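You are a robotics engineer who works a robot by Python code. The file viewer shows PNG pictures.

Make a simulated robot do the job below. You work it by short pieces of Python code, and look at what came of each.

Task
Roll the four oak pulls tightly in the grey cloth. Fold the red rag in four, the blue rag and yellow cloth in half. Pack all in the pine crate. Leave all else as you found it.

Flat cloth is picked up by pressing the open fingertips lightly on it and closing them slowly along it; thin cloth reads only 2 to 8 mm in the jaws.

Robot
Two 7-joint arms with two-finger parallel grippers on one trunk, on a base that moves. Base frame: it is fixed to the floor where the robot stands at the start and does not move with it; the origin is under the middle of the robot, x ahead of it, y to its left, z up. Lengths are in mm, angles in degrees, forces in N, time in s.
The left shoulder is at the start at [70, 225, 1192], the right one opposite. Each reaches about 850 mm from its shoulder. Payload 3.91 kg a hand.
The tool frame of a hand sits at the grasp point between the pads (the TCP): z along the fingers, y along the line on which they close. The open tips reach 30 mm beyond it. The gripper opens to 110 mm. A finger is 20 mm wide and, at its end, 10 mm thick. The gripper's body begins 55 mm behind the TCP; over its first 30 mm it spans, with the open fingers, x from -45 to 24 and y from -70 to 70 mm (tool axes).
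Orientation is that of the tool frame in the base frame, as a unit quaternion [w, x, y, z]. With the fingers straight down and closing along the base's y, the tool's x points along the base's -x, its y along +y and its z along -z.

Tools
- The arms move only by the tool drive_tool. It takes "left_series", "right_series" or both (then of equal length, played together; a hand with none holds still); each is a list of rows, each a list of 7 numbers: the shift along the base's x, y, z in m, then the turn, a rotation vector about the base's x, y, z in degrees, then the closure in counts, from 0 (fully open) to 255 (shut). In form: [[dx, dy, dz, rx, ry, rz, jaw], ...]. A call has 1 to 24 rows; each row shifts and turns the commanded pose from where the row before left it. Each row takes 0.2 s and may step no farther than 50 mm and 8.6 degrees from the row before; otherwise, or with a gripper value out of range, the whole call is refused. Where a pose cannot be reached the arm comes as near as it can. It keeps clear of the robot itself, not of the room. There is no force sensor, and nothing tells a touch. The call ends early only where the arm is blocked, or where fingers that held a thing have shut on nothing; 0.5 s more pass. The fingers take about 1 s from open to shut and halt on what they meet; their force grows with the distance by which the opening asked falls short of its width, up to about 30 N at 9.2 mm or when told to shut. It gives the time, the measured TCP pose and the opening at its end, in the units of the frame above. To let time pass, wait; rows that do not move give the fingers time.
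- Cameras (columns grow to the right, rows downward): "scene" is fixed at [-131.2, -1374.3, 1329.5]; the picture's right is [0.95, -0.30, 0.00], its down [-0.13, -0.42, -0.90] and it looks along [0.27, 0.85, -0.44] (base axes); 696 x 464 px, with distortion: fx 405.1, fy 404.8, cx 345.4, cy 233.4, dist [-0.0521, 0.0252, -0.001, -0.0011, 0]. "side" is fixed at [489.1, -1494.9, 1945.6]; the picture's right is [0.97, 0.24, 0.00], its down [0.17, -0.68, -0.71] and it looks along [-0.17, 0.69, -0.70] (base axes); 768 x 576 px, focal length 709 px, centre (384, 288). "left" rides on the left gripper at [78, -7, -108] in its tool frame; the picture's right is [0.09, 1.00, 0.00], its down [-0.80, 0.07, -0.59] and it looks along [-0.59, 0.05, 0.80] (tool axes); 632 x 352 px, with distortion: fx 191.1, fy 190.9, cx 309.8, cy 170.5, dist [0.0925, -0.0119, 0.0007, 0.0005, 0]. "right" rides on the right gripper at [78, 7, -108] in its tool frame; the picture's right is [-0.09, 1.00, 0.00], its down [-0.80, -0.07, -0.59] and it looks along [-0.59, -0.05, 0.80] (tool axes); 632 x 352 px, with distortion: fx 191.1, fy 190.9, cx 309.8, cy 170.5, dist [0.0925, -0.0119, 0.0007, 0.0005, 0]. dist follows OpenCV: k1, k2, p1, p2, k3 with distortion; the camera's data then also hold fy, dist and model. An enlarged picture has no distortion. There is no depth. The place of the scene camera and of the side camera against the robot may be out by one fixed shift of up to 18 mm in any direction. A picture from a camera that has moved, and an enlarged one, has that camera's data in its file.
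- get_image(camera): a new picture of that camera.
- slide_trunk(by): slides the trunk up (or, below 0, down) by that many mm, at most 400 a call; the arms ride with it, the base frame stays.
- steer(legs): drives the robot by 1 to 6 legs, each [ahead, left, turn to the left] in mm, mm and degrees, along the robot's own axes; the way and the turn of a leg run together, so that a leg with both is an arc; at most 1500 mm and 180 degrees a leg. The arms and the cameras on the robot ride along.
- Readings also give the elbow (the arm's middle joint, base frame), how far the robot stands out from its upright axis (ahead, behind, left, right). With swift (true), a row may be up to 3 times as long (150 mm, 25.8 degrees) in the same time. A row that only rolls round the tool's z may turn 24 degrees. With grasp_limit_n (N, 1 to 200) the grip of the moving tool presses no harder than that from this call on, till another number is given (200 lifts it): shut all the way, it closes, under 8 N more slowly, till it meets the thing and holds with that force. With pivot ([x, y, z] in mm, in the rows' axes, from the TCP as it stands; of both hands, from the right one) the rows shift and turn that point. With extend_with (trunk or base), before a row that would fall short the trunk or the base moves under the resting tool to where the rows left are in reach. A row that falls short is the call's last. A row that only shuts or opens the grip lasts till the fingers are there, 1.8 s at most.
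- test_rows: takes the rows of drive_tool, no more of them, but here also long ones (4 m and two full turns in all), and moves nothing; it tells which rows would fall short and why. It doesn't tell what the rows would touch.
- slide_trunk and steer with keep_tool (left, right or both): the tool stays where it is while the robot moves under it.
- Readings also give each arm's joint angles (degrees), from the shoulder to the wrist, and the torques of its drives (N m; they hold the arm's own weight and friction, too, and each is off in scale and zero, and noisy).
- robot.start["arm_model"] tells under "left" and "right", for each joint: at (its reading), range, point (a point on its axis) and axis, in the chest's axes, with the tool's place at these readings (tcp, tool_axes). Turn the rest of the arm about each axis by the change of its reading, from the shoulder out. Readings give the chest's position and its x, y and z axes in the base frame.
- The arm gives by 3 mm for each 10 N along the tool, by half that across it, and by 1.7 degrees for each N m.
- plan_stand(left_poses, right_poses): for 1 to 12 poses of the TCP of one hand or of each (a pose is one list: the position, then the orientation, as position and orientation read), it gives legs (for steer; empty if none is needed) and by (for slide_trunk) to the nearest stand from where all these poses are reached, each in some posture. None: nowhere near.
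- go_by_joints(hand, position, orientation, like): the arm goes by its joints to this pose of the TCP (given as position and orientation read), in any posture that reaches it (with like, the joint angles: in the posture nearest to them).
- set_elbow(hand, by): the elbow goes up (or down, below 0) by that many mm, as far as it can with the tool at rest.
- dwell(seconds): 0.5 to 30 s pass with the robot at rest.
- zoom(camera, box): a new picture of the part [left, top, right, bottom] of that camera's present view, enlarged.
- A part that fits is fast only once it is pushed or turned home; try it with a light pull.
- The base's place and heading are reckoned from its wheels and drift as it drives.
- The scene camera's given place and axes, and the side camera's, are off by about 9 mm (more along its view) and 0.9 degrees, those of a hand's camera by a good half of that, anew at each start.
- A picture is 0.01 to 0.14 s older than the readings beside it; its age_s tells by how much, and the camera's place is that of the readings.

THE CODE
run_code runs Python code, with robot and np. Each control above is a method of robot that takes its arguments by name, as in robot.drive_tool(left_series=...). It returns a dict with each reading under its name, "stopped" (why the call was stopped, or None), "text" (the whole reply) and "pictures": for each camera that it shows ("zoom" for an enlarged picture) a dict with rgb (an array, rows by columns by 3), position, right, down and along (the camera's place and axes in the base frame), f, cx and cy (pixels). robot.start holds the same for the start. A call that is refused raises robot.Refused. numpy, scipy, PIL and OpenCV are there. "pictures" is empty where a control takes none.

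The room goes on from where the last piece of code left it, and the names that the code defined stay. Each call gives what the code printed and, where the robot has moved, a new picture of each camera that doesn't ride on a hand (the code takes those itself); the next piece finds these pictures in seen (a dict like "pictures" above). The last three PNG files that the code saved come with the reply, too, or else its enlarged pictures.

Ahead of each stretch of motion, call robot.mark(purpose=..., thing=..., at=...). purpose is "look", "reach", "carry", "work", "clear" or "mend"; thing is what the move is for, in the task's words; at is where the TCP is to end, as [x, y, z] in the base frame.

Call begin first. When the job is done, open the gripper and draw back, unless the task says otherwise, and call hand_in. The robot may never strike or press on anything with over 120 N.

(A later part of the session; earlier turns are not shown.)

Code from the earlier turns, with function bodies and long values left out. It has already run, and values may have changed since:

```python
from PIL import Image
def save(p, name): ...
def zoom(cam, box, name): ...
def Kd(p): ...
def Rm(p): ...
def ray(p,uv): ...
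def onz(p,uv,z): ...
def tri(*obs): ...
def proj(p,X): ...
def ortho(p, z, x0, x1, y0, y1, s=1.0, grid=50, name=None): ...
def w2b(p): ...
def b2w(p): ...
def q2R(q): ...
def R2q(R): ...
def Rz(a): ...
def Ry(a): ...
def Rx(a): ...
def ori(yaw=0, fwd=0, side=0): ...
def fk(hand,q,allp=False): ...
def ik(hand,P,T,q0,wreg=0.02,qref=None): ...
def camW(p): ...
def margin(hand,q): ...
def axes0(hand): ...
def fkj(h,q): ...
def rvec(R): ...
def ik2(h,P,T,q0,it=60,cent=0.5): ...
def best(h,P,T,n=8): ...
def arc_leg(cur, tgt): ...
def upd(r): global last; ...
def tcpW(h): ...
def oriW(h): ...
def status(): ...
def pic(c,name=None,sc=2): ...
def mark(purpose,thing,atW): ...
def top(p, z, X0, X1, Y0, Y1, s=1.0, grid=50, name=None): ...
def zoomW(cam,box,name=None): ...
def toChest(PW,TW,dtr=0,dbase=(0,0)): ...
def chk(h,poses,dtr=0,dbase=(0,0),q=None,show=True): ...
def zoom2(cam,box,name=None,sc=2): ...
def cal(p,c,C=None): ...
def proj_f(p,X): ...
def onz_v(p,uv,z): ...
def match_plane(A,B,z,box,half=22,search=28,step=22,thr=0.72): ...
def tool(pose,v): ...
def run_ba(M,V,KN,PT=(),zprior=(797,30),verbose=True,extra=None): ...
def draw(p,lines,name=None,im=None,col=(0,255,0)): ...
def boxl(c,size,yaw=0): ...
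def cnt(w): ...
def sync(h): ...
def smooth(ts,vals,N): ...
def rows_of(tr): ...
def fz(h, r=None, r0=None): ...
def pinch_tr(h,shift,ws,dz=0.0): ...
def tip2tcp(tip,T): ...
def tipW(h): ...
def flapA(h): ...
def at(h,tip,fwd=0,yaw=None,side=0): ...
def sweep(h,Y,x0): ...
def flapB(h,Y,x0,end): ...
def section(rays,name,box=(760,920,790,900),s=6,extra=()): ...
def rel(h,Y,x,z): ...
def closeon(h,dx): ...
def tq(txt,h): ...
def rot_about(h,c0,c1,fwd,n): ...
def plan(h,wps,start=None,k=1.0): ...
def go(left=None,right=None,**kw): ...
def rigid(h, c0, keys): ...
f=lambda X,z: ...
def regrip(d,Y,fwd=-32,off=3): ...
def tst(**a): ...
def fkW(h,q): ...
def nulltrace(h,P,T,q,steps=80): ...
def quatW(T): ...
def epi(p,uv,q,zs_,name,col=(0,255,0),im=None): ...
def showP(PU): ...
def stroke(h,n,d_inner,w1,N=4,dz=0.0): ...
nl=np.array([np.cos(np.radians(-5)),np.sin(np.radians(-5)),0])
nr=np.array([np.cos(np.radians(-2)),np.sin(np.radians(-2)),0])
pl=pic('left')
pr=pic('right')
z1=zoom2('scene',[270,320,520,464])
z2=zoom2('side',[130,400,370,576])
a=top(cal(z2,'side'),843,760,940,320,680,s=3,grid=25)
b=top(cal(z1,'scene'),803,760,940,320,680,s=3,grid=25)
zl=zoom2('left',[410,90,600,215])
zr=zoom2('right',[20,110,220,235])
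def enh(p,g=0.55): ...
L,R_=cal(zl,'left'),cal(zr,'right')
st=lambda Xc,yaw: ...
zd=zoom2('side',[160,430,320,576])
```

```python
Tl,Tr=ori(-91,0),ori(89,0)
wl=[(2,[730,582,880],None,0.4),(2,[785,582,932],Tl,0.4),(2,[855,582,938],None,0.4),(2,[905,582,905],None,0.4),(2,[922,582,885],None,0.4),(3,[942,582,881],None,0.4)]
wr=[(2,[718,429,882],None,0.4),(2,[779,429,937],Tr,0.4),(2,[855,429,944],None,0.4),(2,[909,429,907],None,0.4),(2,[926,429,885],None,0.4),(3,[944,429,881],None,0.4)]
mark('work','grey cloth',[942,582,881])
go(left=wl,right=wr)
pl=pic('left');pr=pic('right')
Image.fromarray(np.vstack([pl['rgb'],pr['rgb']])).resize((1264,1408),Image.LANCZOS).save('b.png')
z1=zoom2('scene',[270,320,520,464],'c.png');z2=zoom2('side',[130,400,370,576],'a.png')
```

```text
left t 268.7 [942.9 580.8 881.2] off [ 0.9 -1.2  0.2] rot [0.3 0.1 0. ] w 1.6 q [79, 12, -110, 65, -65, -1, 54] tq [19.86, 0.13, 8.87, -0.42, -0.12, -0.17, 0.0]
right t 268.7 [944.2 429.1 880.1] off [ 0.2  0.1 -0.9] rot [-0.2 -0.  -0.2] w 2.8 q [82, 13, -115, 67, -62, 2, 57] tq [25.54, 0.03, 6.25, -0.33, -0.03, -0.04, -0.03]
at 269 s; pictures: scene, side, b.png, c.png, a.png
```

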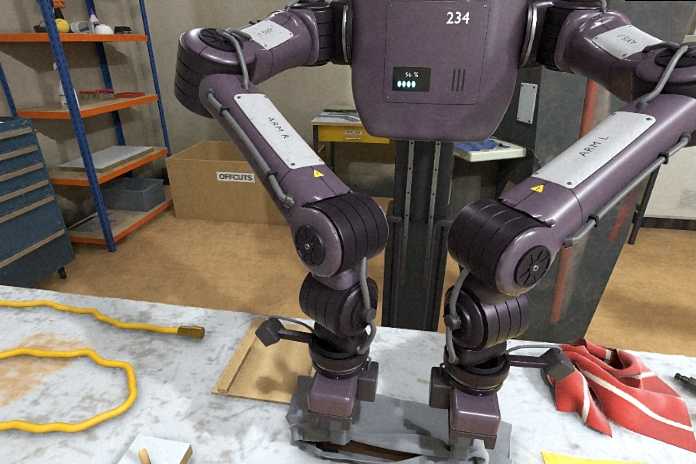

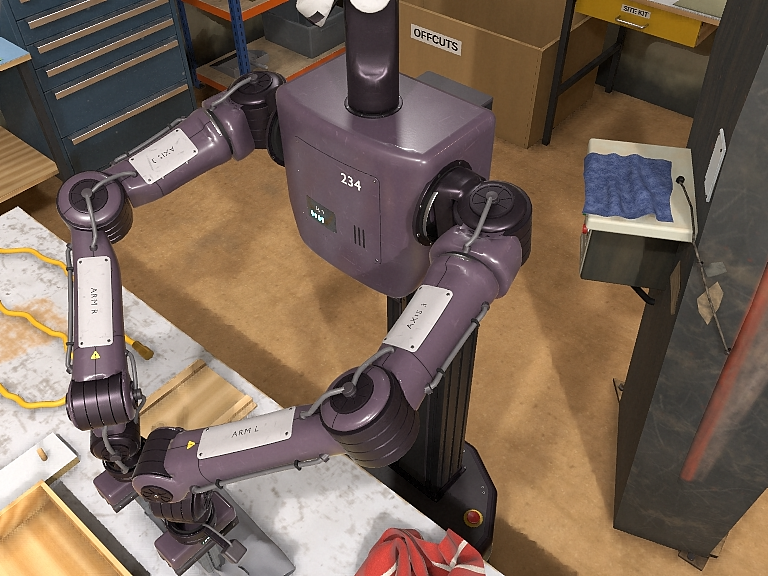

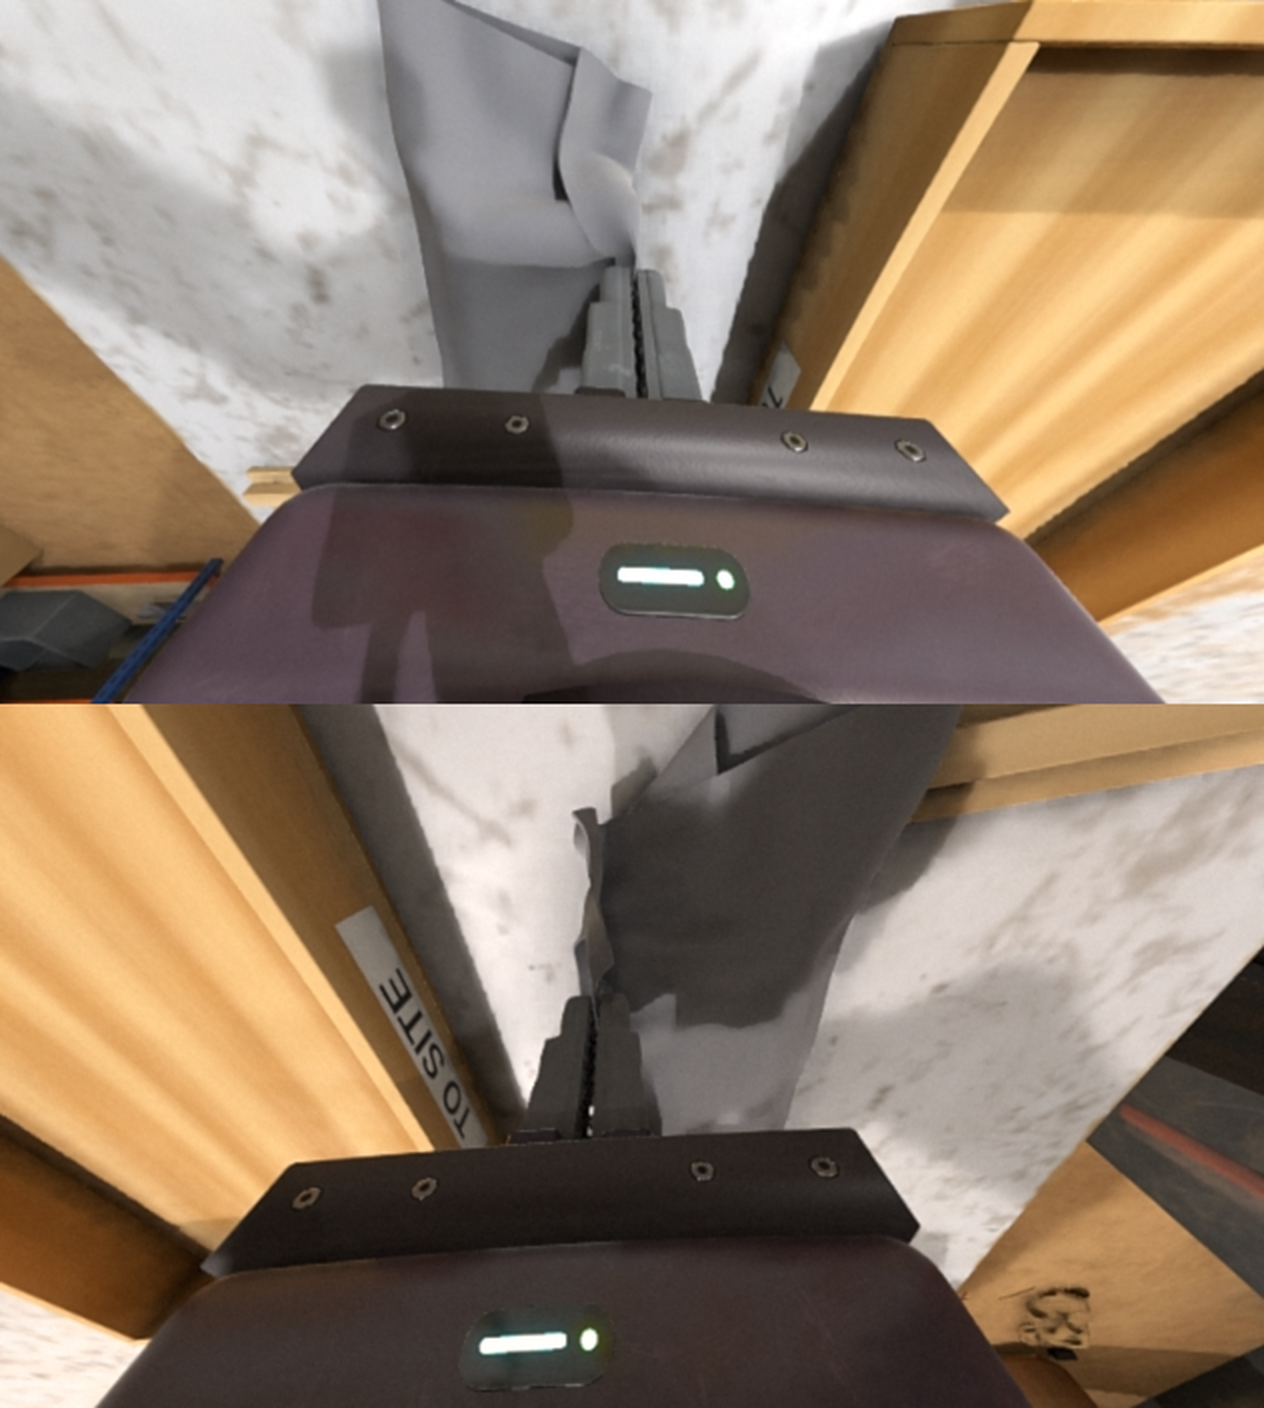

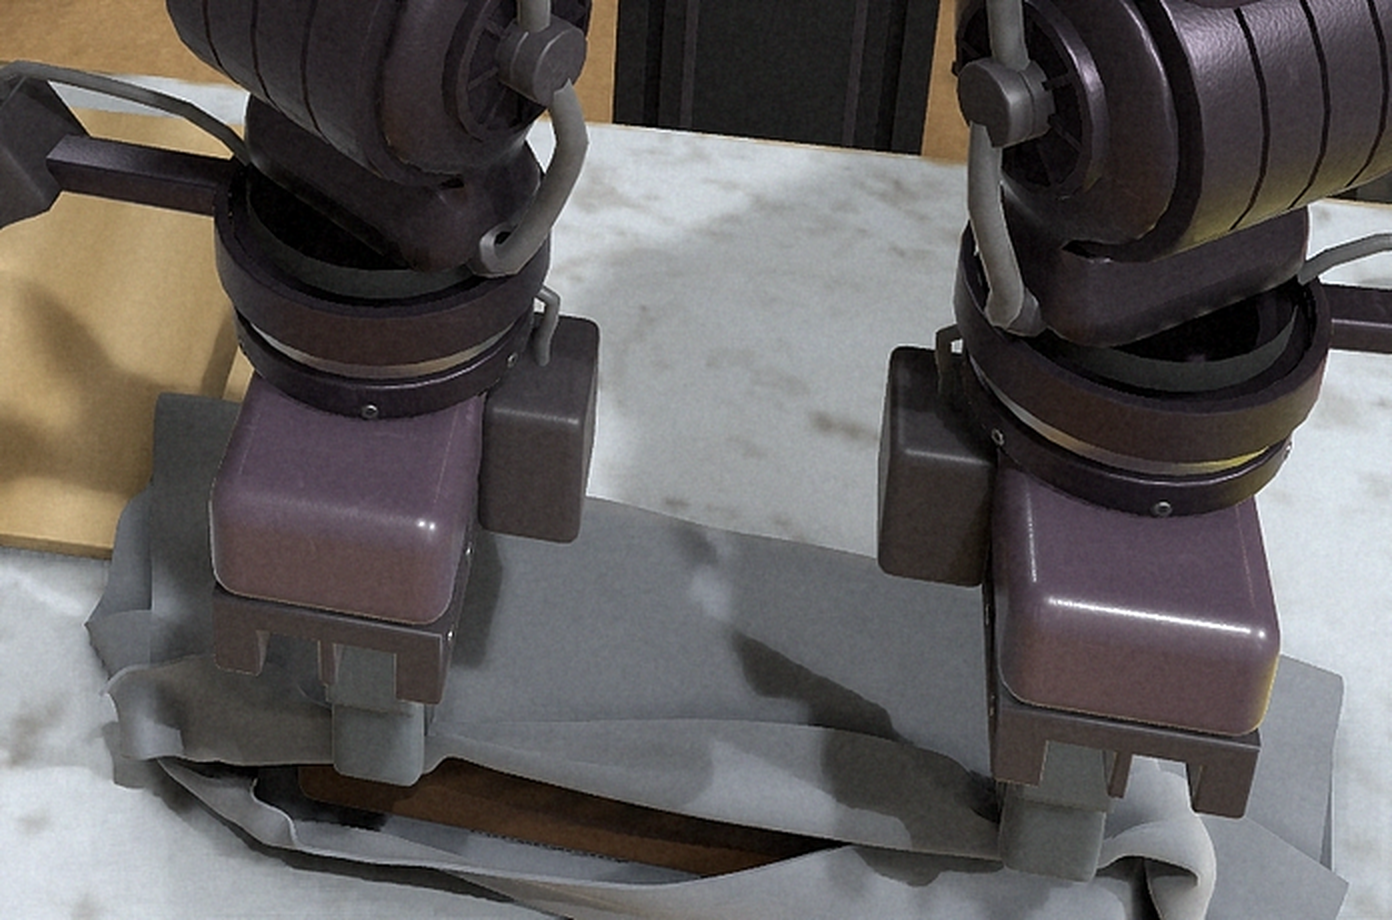

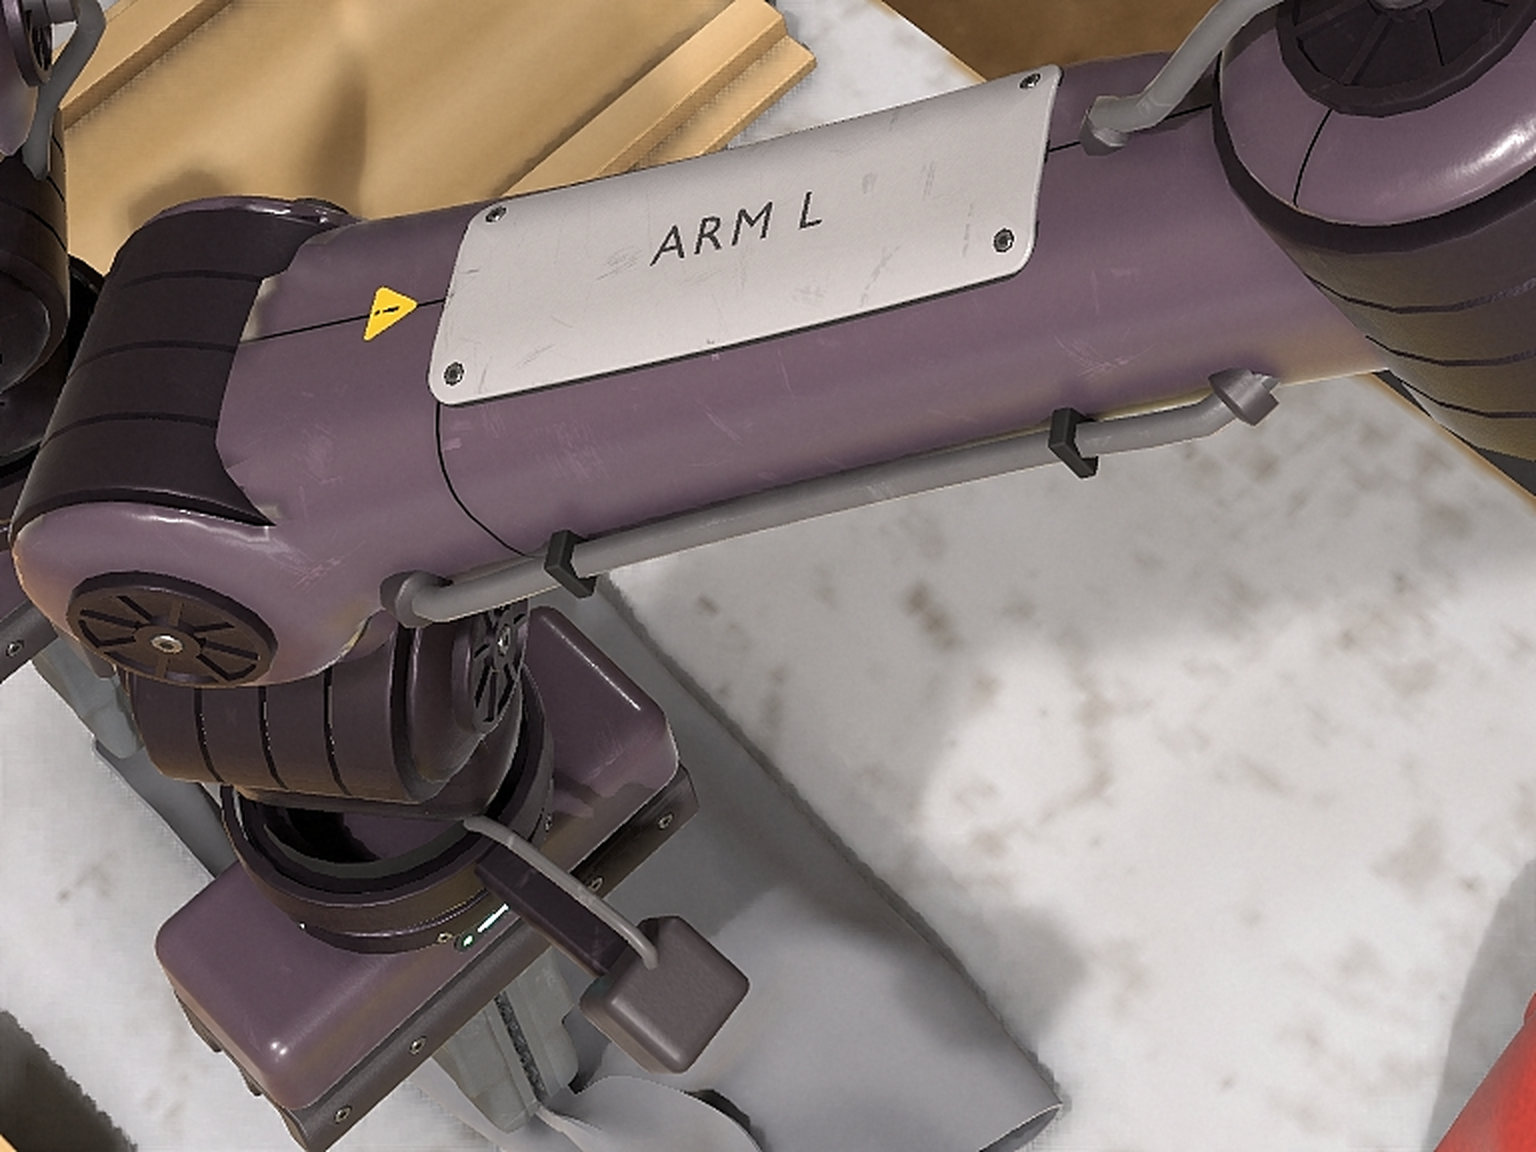

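```python
zs=zoom2('scene',[285,400,425,464]);Image.fromarray(enh(zs,0.7)).save('a.png')
zs2=zoom2('scene',[385,400,525,464]);Image.fromarray(enh(zs2,0.7)).save('b.png')
S=cal(zs,'scene');S2=cal(zs2,'scene')
L,R_=cal(pl,'left'),cal(pr,'right')
c=top(L,835,800,1000,500,700,s=3.5,grid=25);d=top(R_,835,800,1000,310,510,s=3.5,grid=25)
Image.fromarray(np.hstack([c,d])).save('c.png')
```

```text
at 269 s; pictures: a.png, b.png, c.png
```

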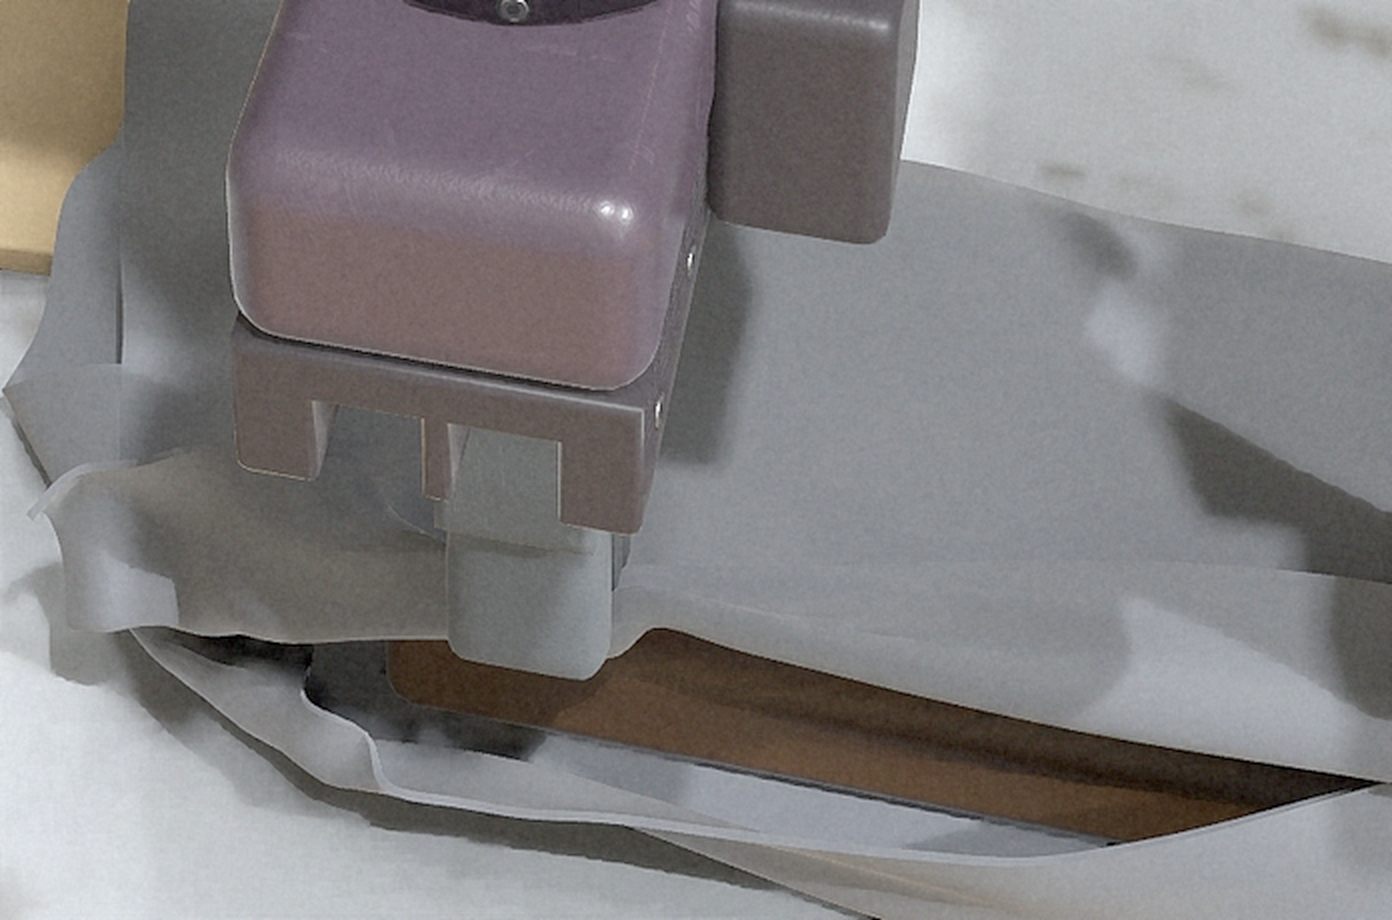

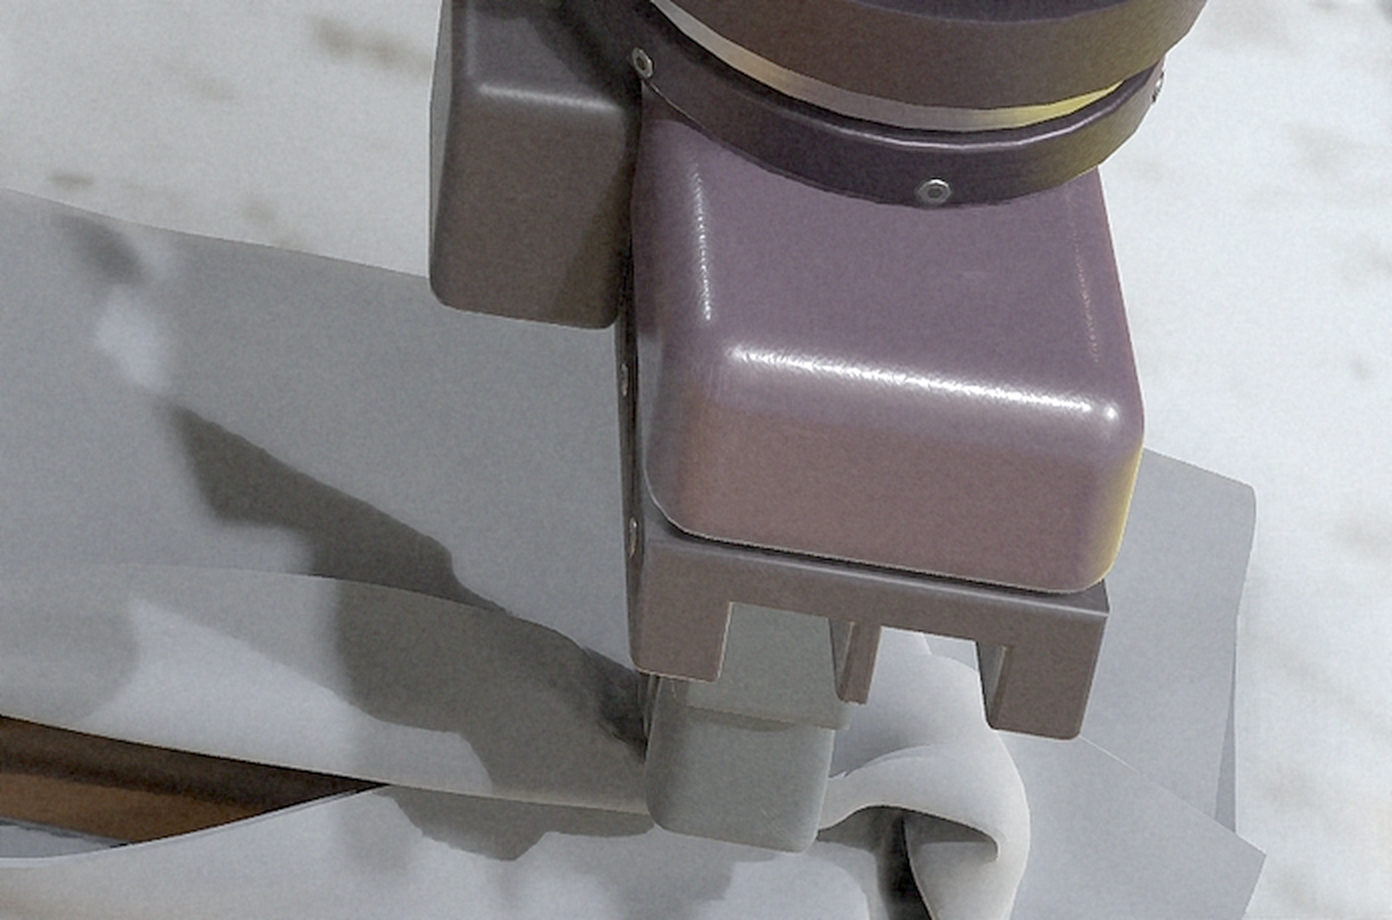

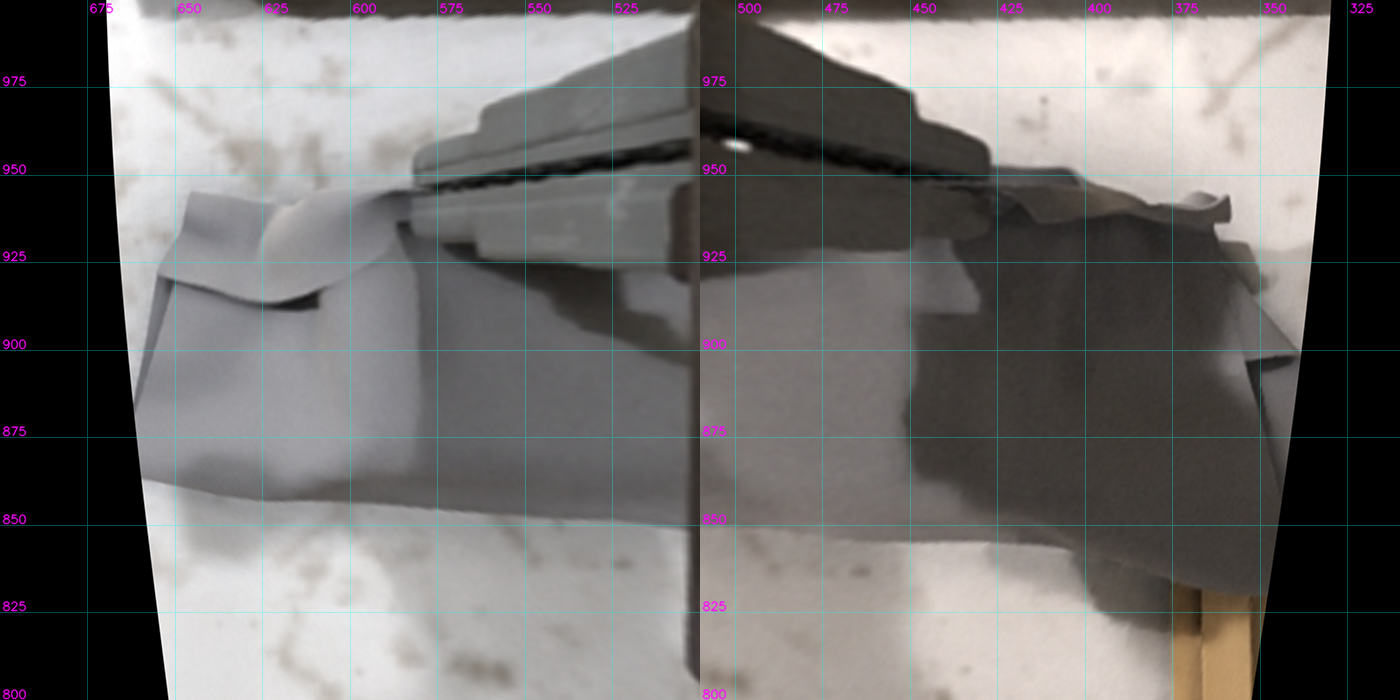

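```python
for uv in [(410,703),(750,768),(1110,843)]: print('bottom',np.round(onz(S,uv,802.5),1))
for uv in [(700,690),(1000,755),(1250,800)]: print('highlight/edge z820',np.round(onz(S,uv,820),1))
for uv in [(380,785),(700,830),(1000,858),(1380,783)]: print('inner edge z815',np.round(onz(S,uv,815),1))
rays=[(S,(950,168),(255,0,0)),(S2,(300,250),(200,0,0)),(L,(440/2,340/2),(0,150,0)),(R_,(800/2,(1080-704)/2),(0,0,255)),(cal(z2,'side'),(700,680),(150,0,150)),(S,(750,768),(0,150,150)),(S,(1000,740),(255,150,0))]
section(rays,'a.png',box=(800,980,790,890),s=7)
```

```text
bottom [929.8 407.3 802.5]
bottom [931.3 456.  802.5]
bottom [933.6 505.8 802.5]
highlight/edge z820 [933.6 449.1 820. ]
highlight/edge z820 [936.  490.3 820. ]
highlight/edge z820 [936.7 523.6 820. ]
inner edge z815 [951.3 408.2 815. ]
inner edge z815 [950.1 451.7 815. ]
inner edge z815 [947.1 491.5 815. ]
inner edge z815 [927.5 541.  815. ]
(950, 168) Y at z820 474
(300, 250) Y at z820 528
(220.0, 170.0) Y at z820 524
(400.0, 188.0) Y at z820 502
(700, 680) Y at z820 518
(750, 768) Y at z820 457
(1000, 740) Y at z820 490
at 269 s; pictures: a.png
```

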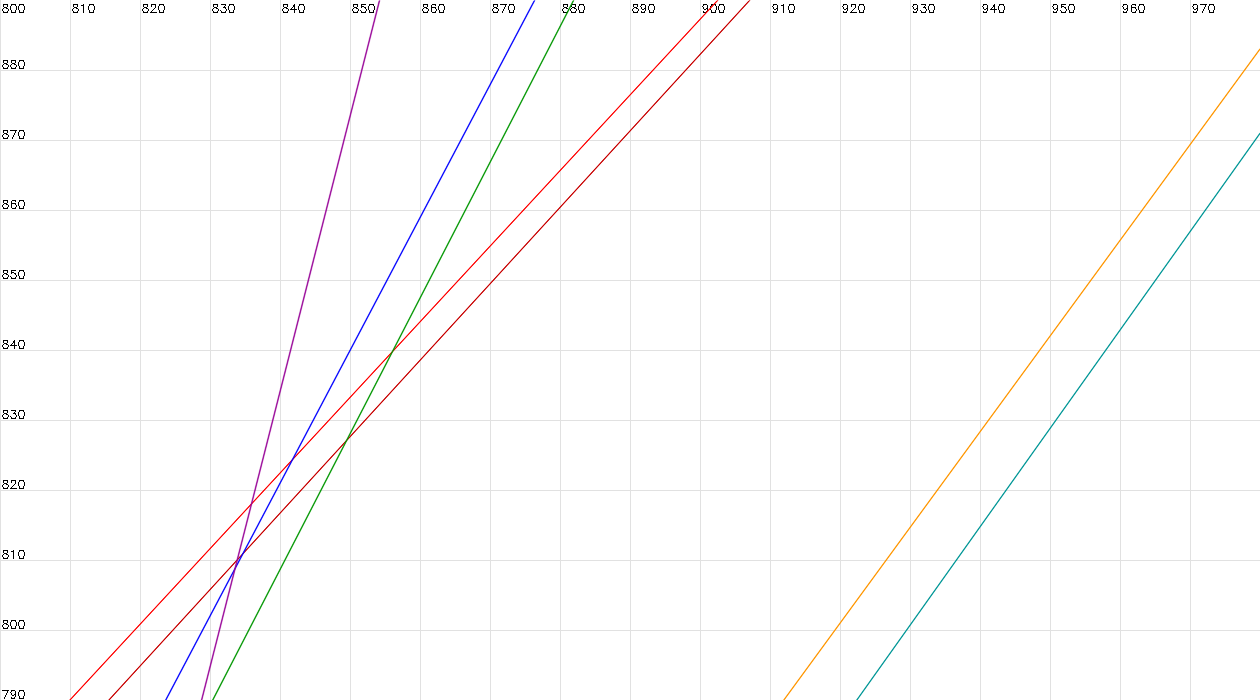

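```python
q=cal(zoom2('scene',[270,340,520,464]),'scene')
print('t253',np.round(onz(q,(700,660),803),1),np.round(onz(q,(700,452),840),1))
print('t255',np.round(onz(q,(700,672),803),1),np.round(onz(q,(700,468),840),1))
q=cal(zoom2('scene',[270,310,540,464]),'scene')
print('t250',np.round(onz(q,(700,668),803),1),np.round(onz(q,(700,478),840),1))
q=cal(zoom2('scene',[270,320,520,464]),'scene')
print('t259 bulge',np.round(onz(q,(680,700),803),1),'edge',np.round(onz(q,(700,438),843),1))
print('t262 bulge',np.round(onz(q,(680,705),803),1),'edge',np.round(onz(q,(700,437),843),1))
```

```text
t253 [872.  501.5 803. ] [835.  497.2 840. ]
t255 [875.8 501.7 803. ] [840.8 497.6 840. ]
t250 [865.4 516.4 803. ] [828.7 512.7 840. ]
t259 bulge [885.3 497.  803. ] edge [832.9 497.  843. ]
t262 bulge [886.8 497.1 803. ] edge [832.5 496.9 843. ]
at 269 s; pictures: 392_zoom.png, 393_zoom.png, 394_zoom.png
```

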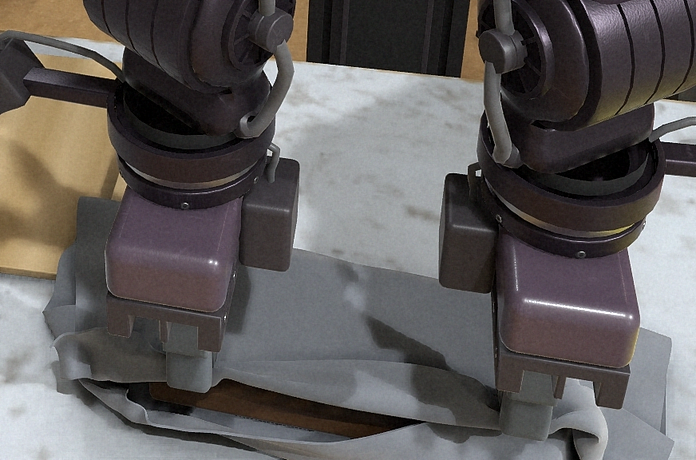

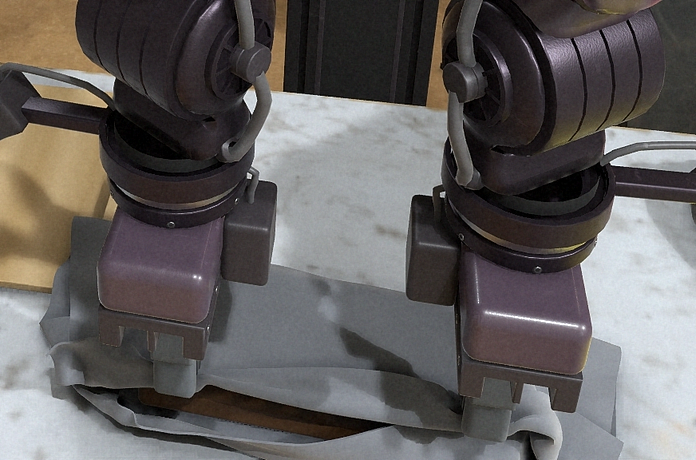

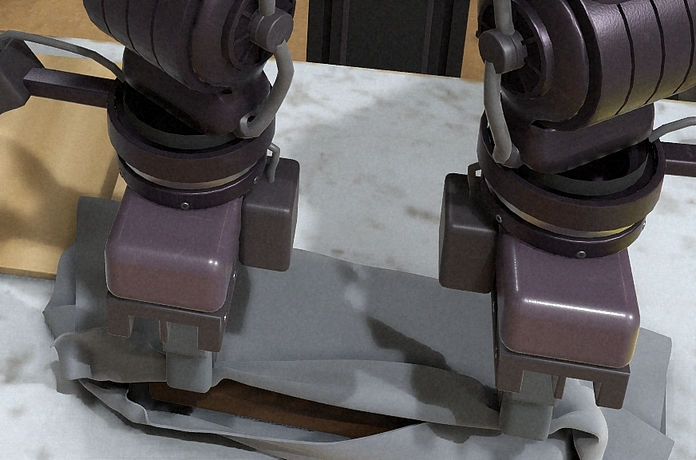

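```python
wl=[(2,[905,582,908],None,0.4),(2,[845,582,935],None,0.4),(2,[775,582,915],None,0.4),(2,[728,582,865],None,0.4),(2,[712,582,838],None,0.4),(2,[703,583,838],None,18),(2,[690,590,860],None,24),(3,[700,650,915],ori(-90,0),24)]
wr=[(2,[905,429,910],None,0.4),(2,[842,429,938],None,0.4),(2,[768,429,918],None,0.4),(2,[716,429,865],None,0.4),(2,[699,429,838],None,0.4),(2,[690,429,838],None,18),(2,[680,430,862],None,24),(3,[740,450,915],ori(90,0),50)]
mark('mend','grey cloth',[712,582,838])
go(left=wl,right=wr)
z1=zoom2('scene',[270,310,540,464],'c.png');z2=zoom2('side',[110,400,370,576],'b.png')
a=top(cal(z2,'side'),802,640,1040,300,720,s=2.4,grid=25,name='a.png')
```

```text
left t 272.6 [700.2 649.4 916.1] off [ 0.2 -0.6  1.1] rot [-0.   0.1 -0.2] w 24.0 q [79, 40, -114, 126, -69, -25, 83] tq [11.65, 0.55, 7.26, 2.44, -0.1, 0.01, 0.09]
right t 272.6 [739.9 449.4 914.4] off [-0.1 -0.6 -0.6] rot [ 0.1  0.1 -0. ] w 49.6 q [82, 24, -114, 114, -68, -17, 87] tq [18.03, -0.07, 6.17, 2.86, 0.15, -0.02, -0.04]
at 273 s; pictures: scene, side, c.png, b.png, a.png
```

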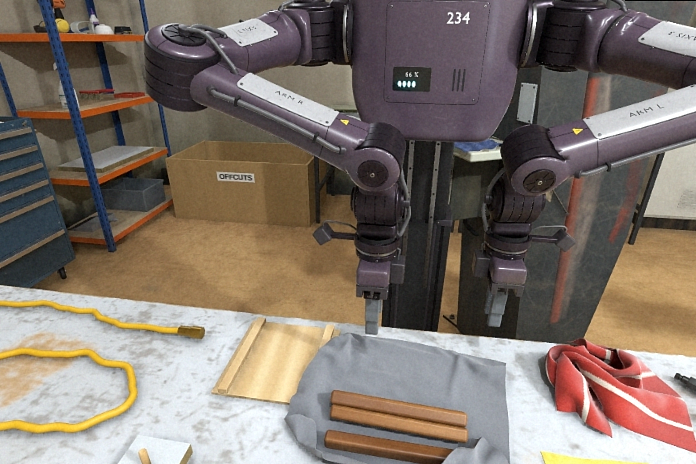

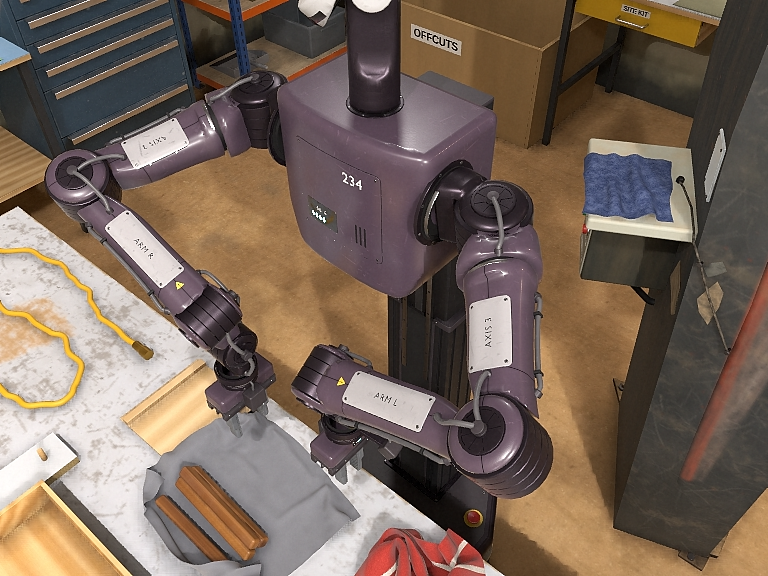

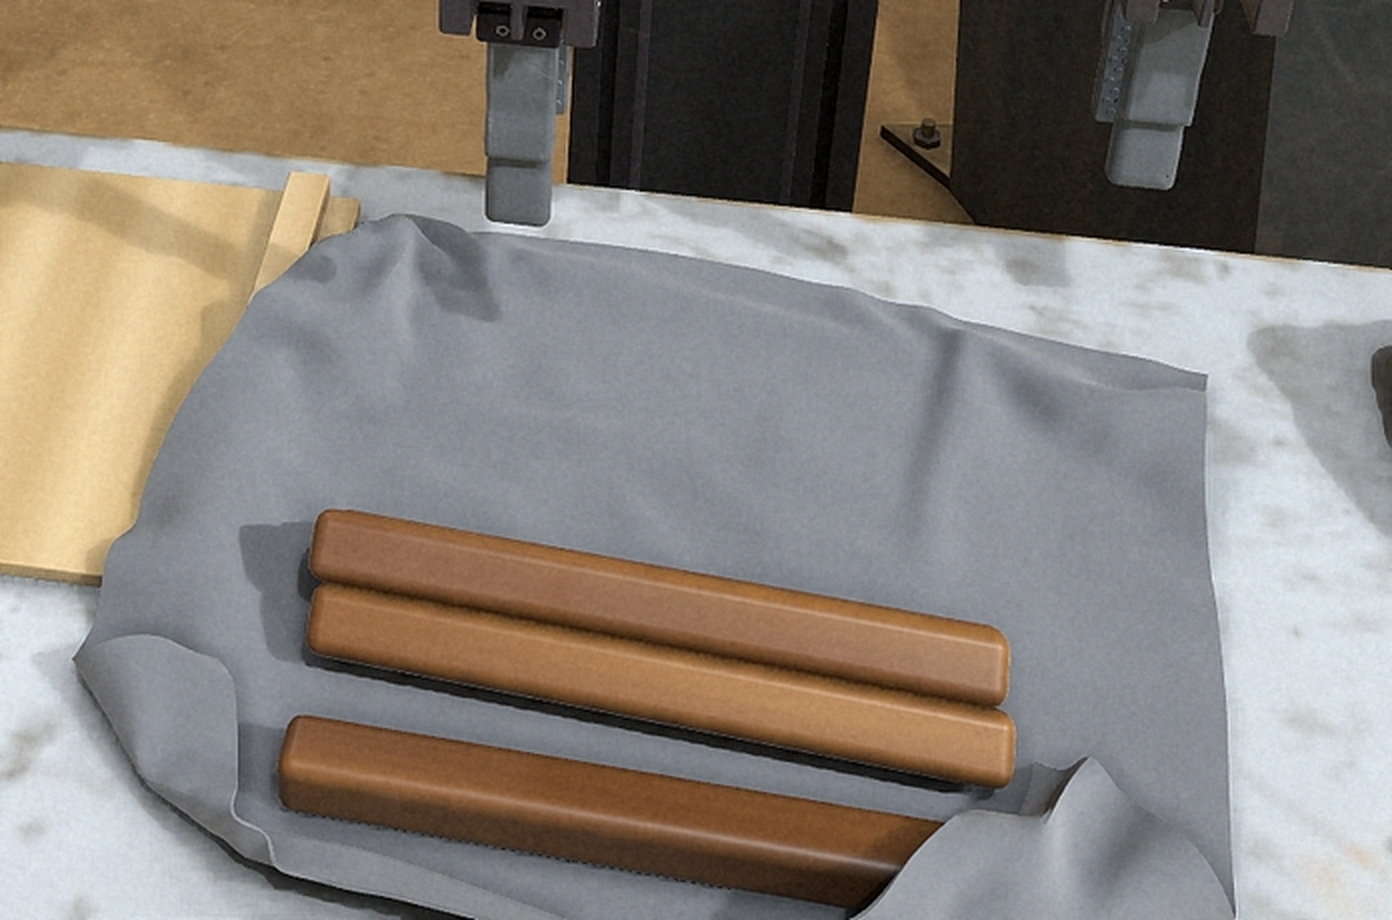

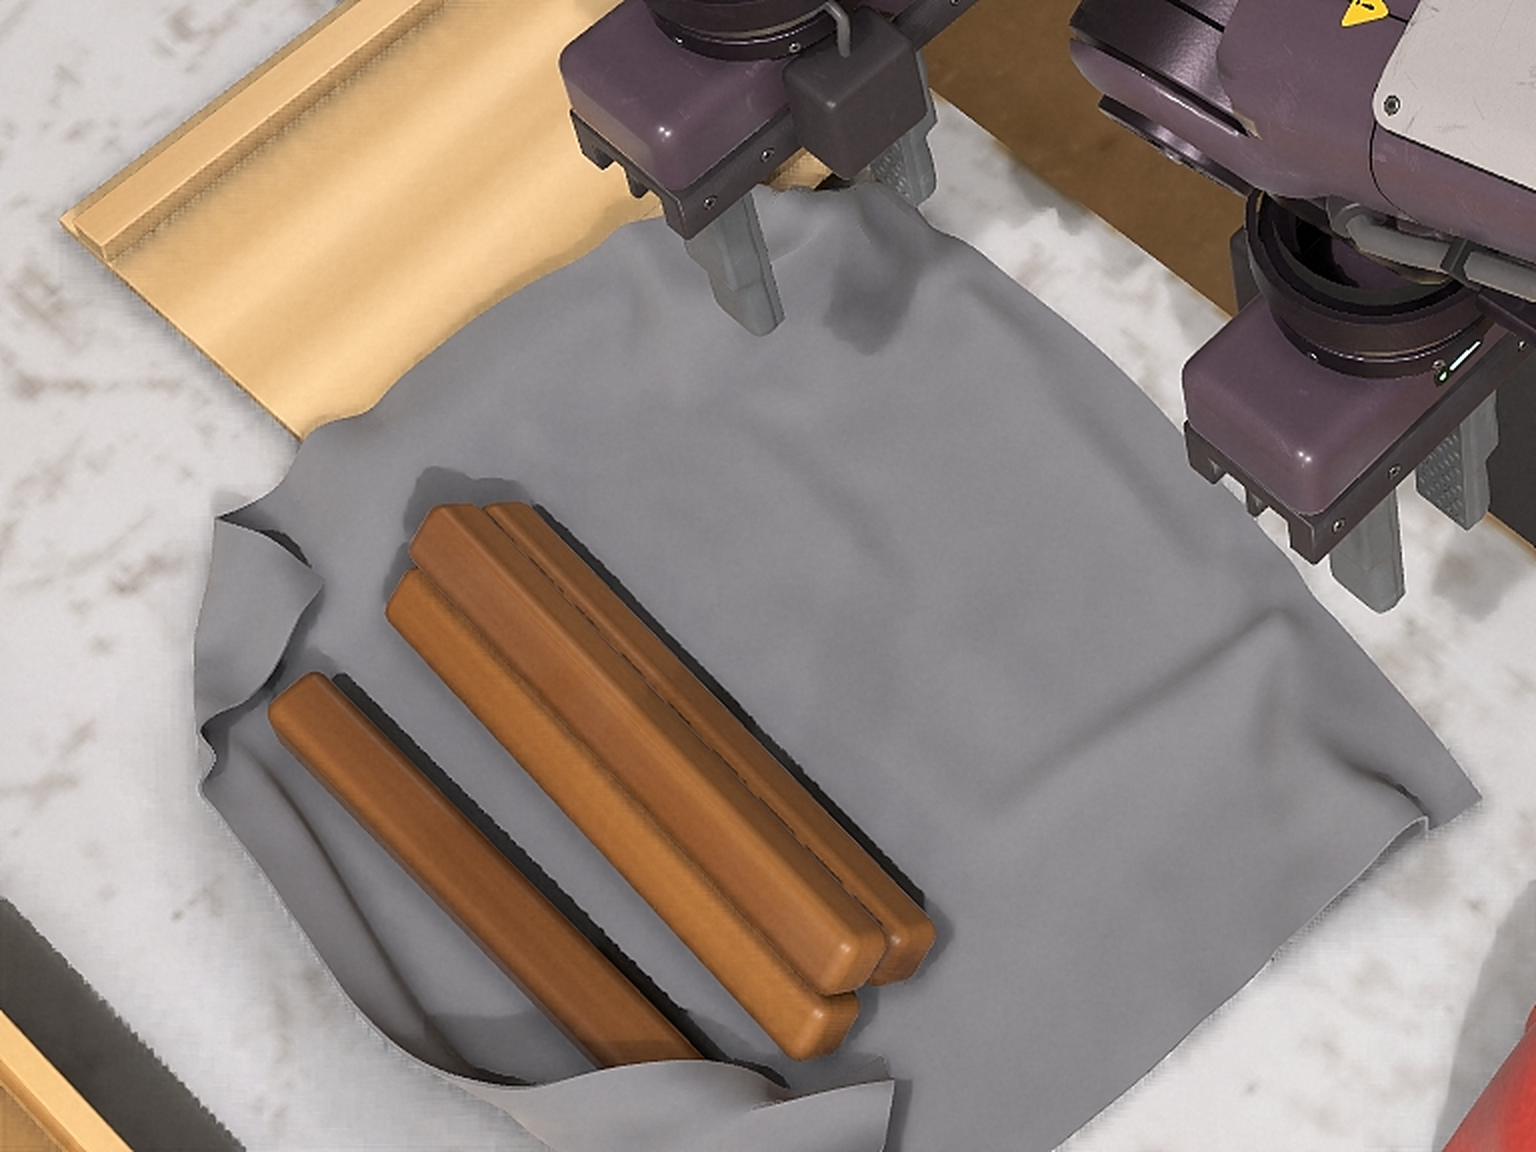

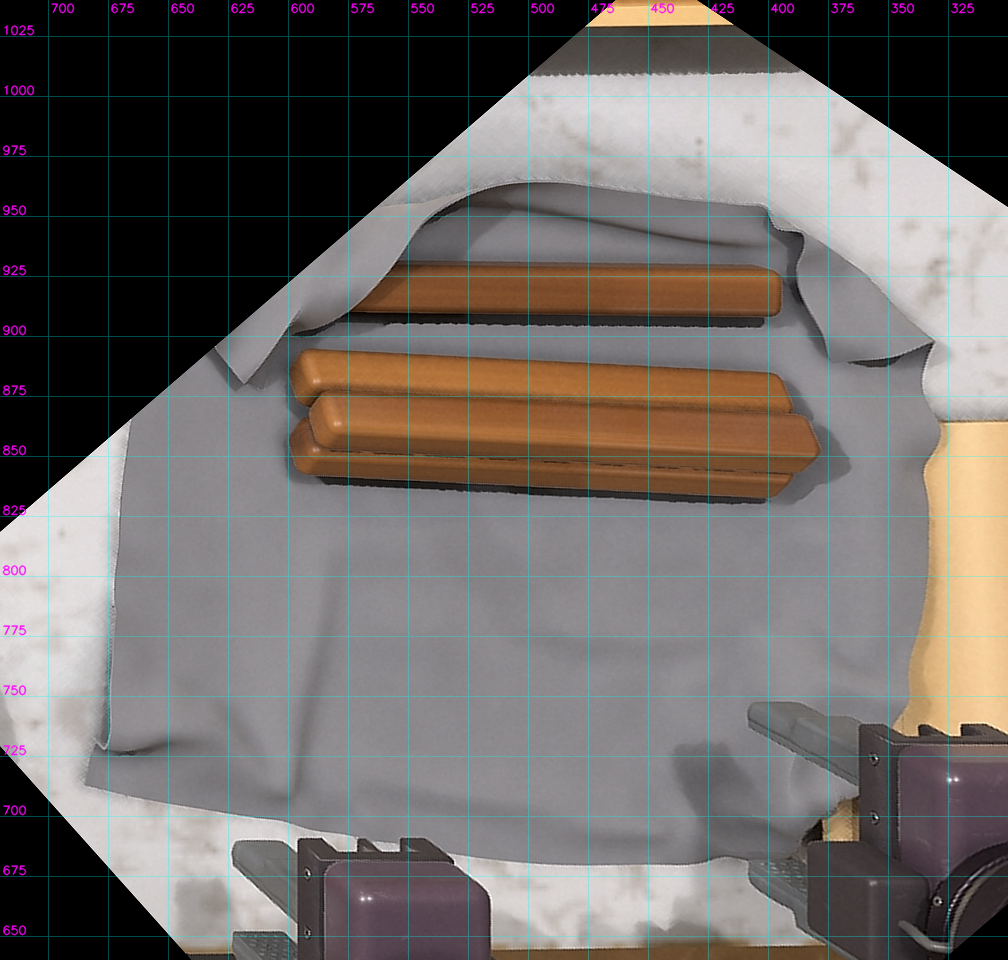

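```python
zd=zoom2('side',[140,440,300,576]);zs=zoom2('scene',[310,380,490,464])
zl=zoom2('left',[380,90,560,210]);zr=zoom2('right',[90,90,270,210])
D,S,L,R_=cal(zd,'side'),cal(zs,'scene'),cal(zl,'left'),cal(zr,'right')
def rod(c,yaw,roll,L_=199,r=4.0):
    R=Rz(yaw)@Ry(roll);pts=[]
    for a,(sx,sz) in zip((0,90,180,270),((1,1),(-1,1),(-1,-1),(1,-1))):
        for t in (0,30,60,90): pts.append([sx*(10-r)+r*np.cos(np.radians(a+t)),sz*(10-r)+r*np.sin(np.radians(a+t))])
    pts.append(pts[0]);ring=lambda y:[np.array(c)+R@np.array([x,y,z]) for x,z in pts]
    return [ring(-L_/2+2),ring(L_/2-2)]
Q={'n':([850.5,503,811.6],-2.5,0),'f':([882,503,814],-2.5,20),'t':([869,501,831],-2.5,35),'1':([922,502,811.6],-0.5,0)}
def showQ(Q,views,name):
    ims=[]
    for p in views:
        im=enh(p,0.75)
        for (k,(c,y,r)),col in zip(Q.items(),[(0,255,0),(0,255,255),(255,0,255),(255,255,0)]): im=draw(p,rod(c,y,r),im=im,col=col)
        ims.append(im)
    Image.fromarray(np.vstack(ims)).save(name)
showQ(Q,[D],'a.png');showQ(Q,[L,R_],'b.png');showQ(Q,[S],'c.png')
```

```text
at 273 s; pictures: a.png, b.png, c.png
```

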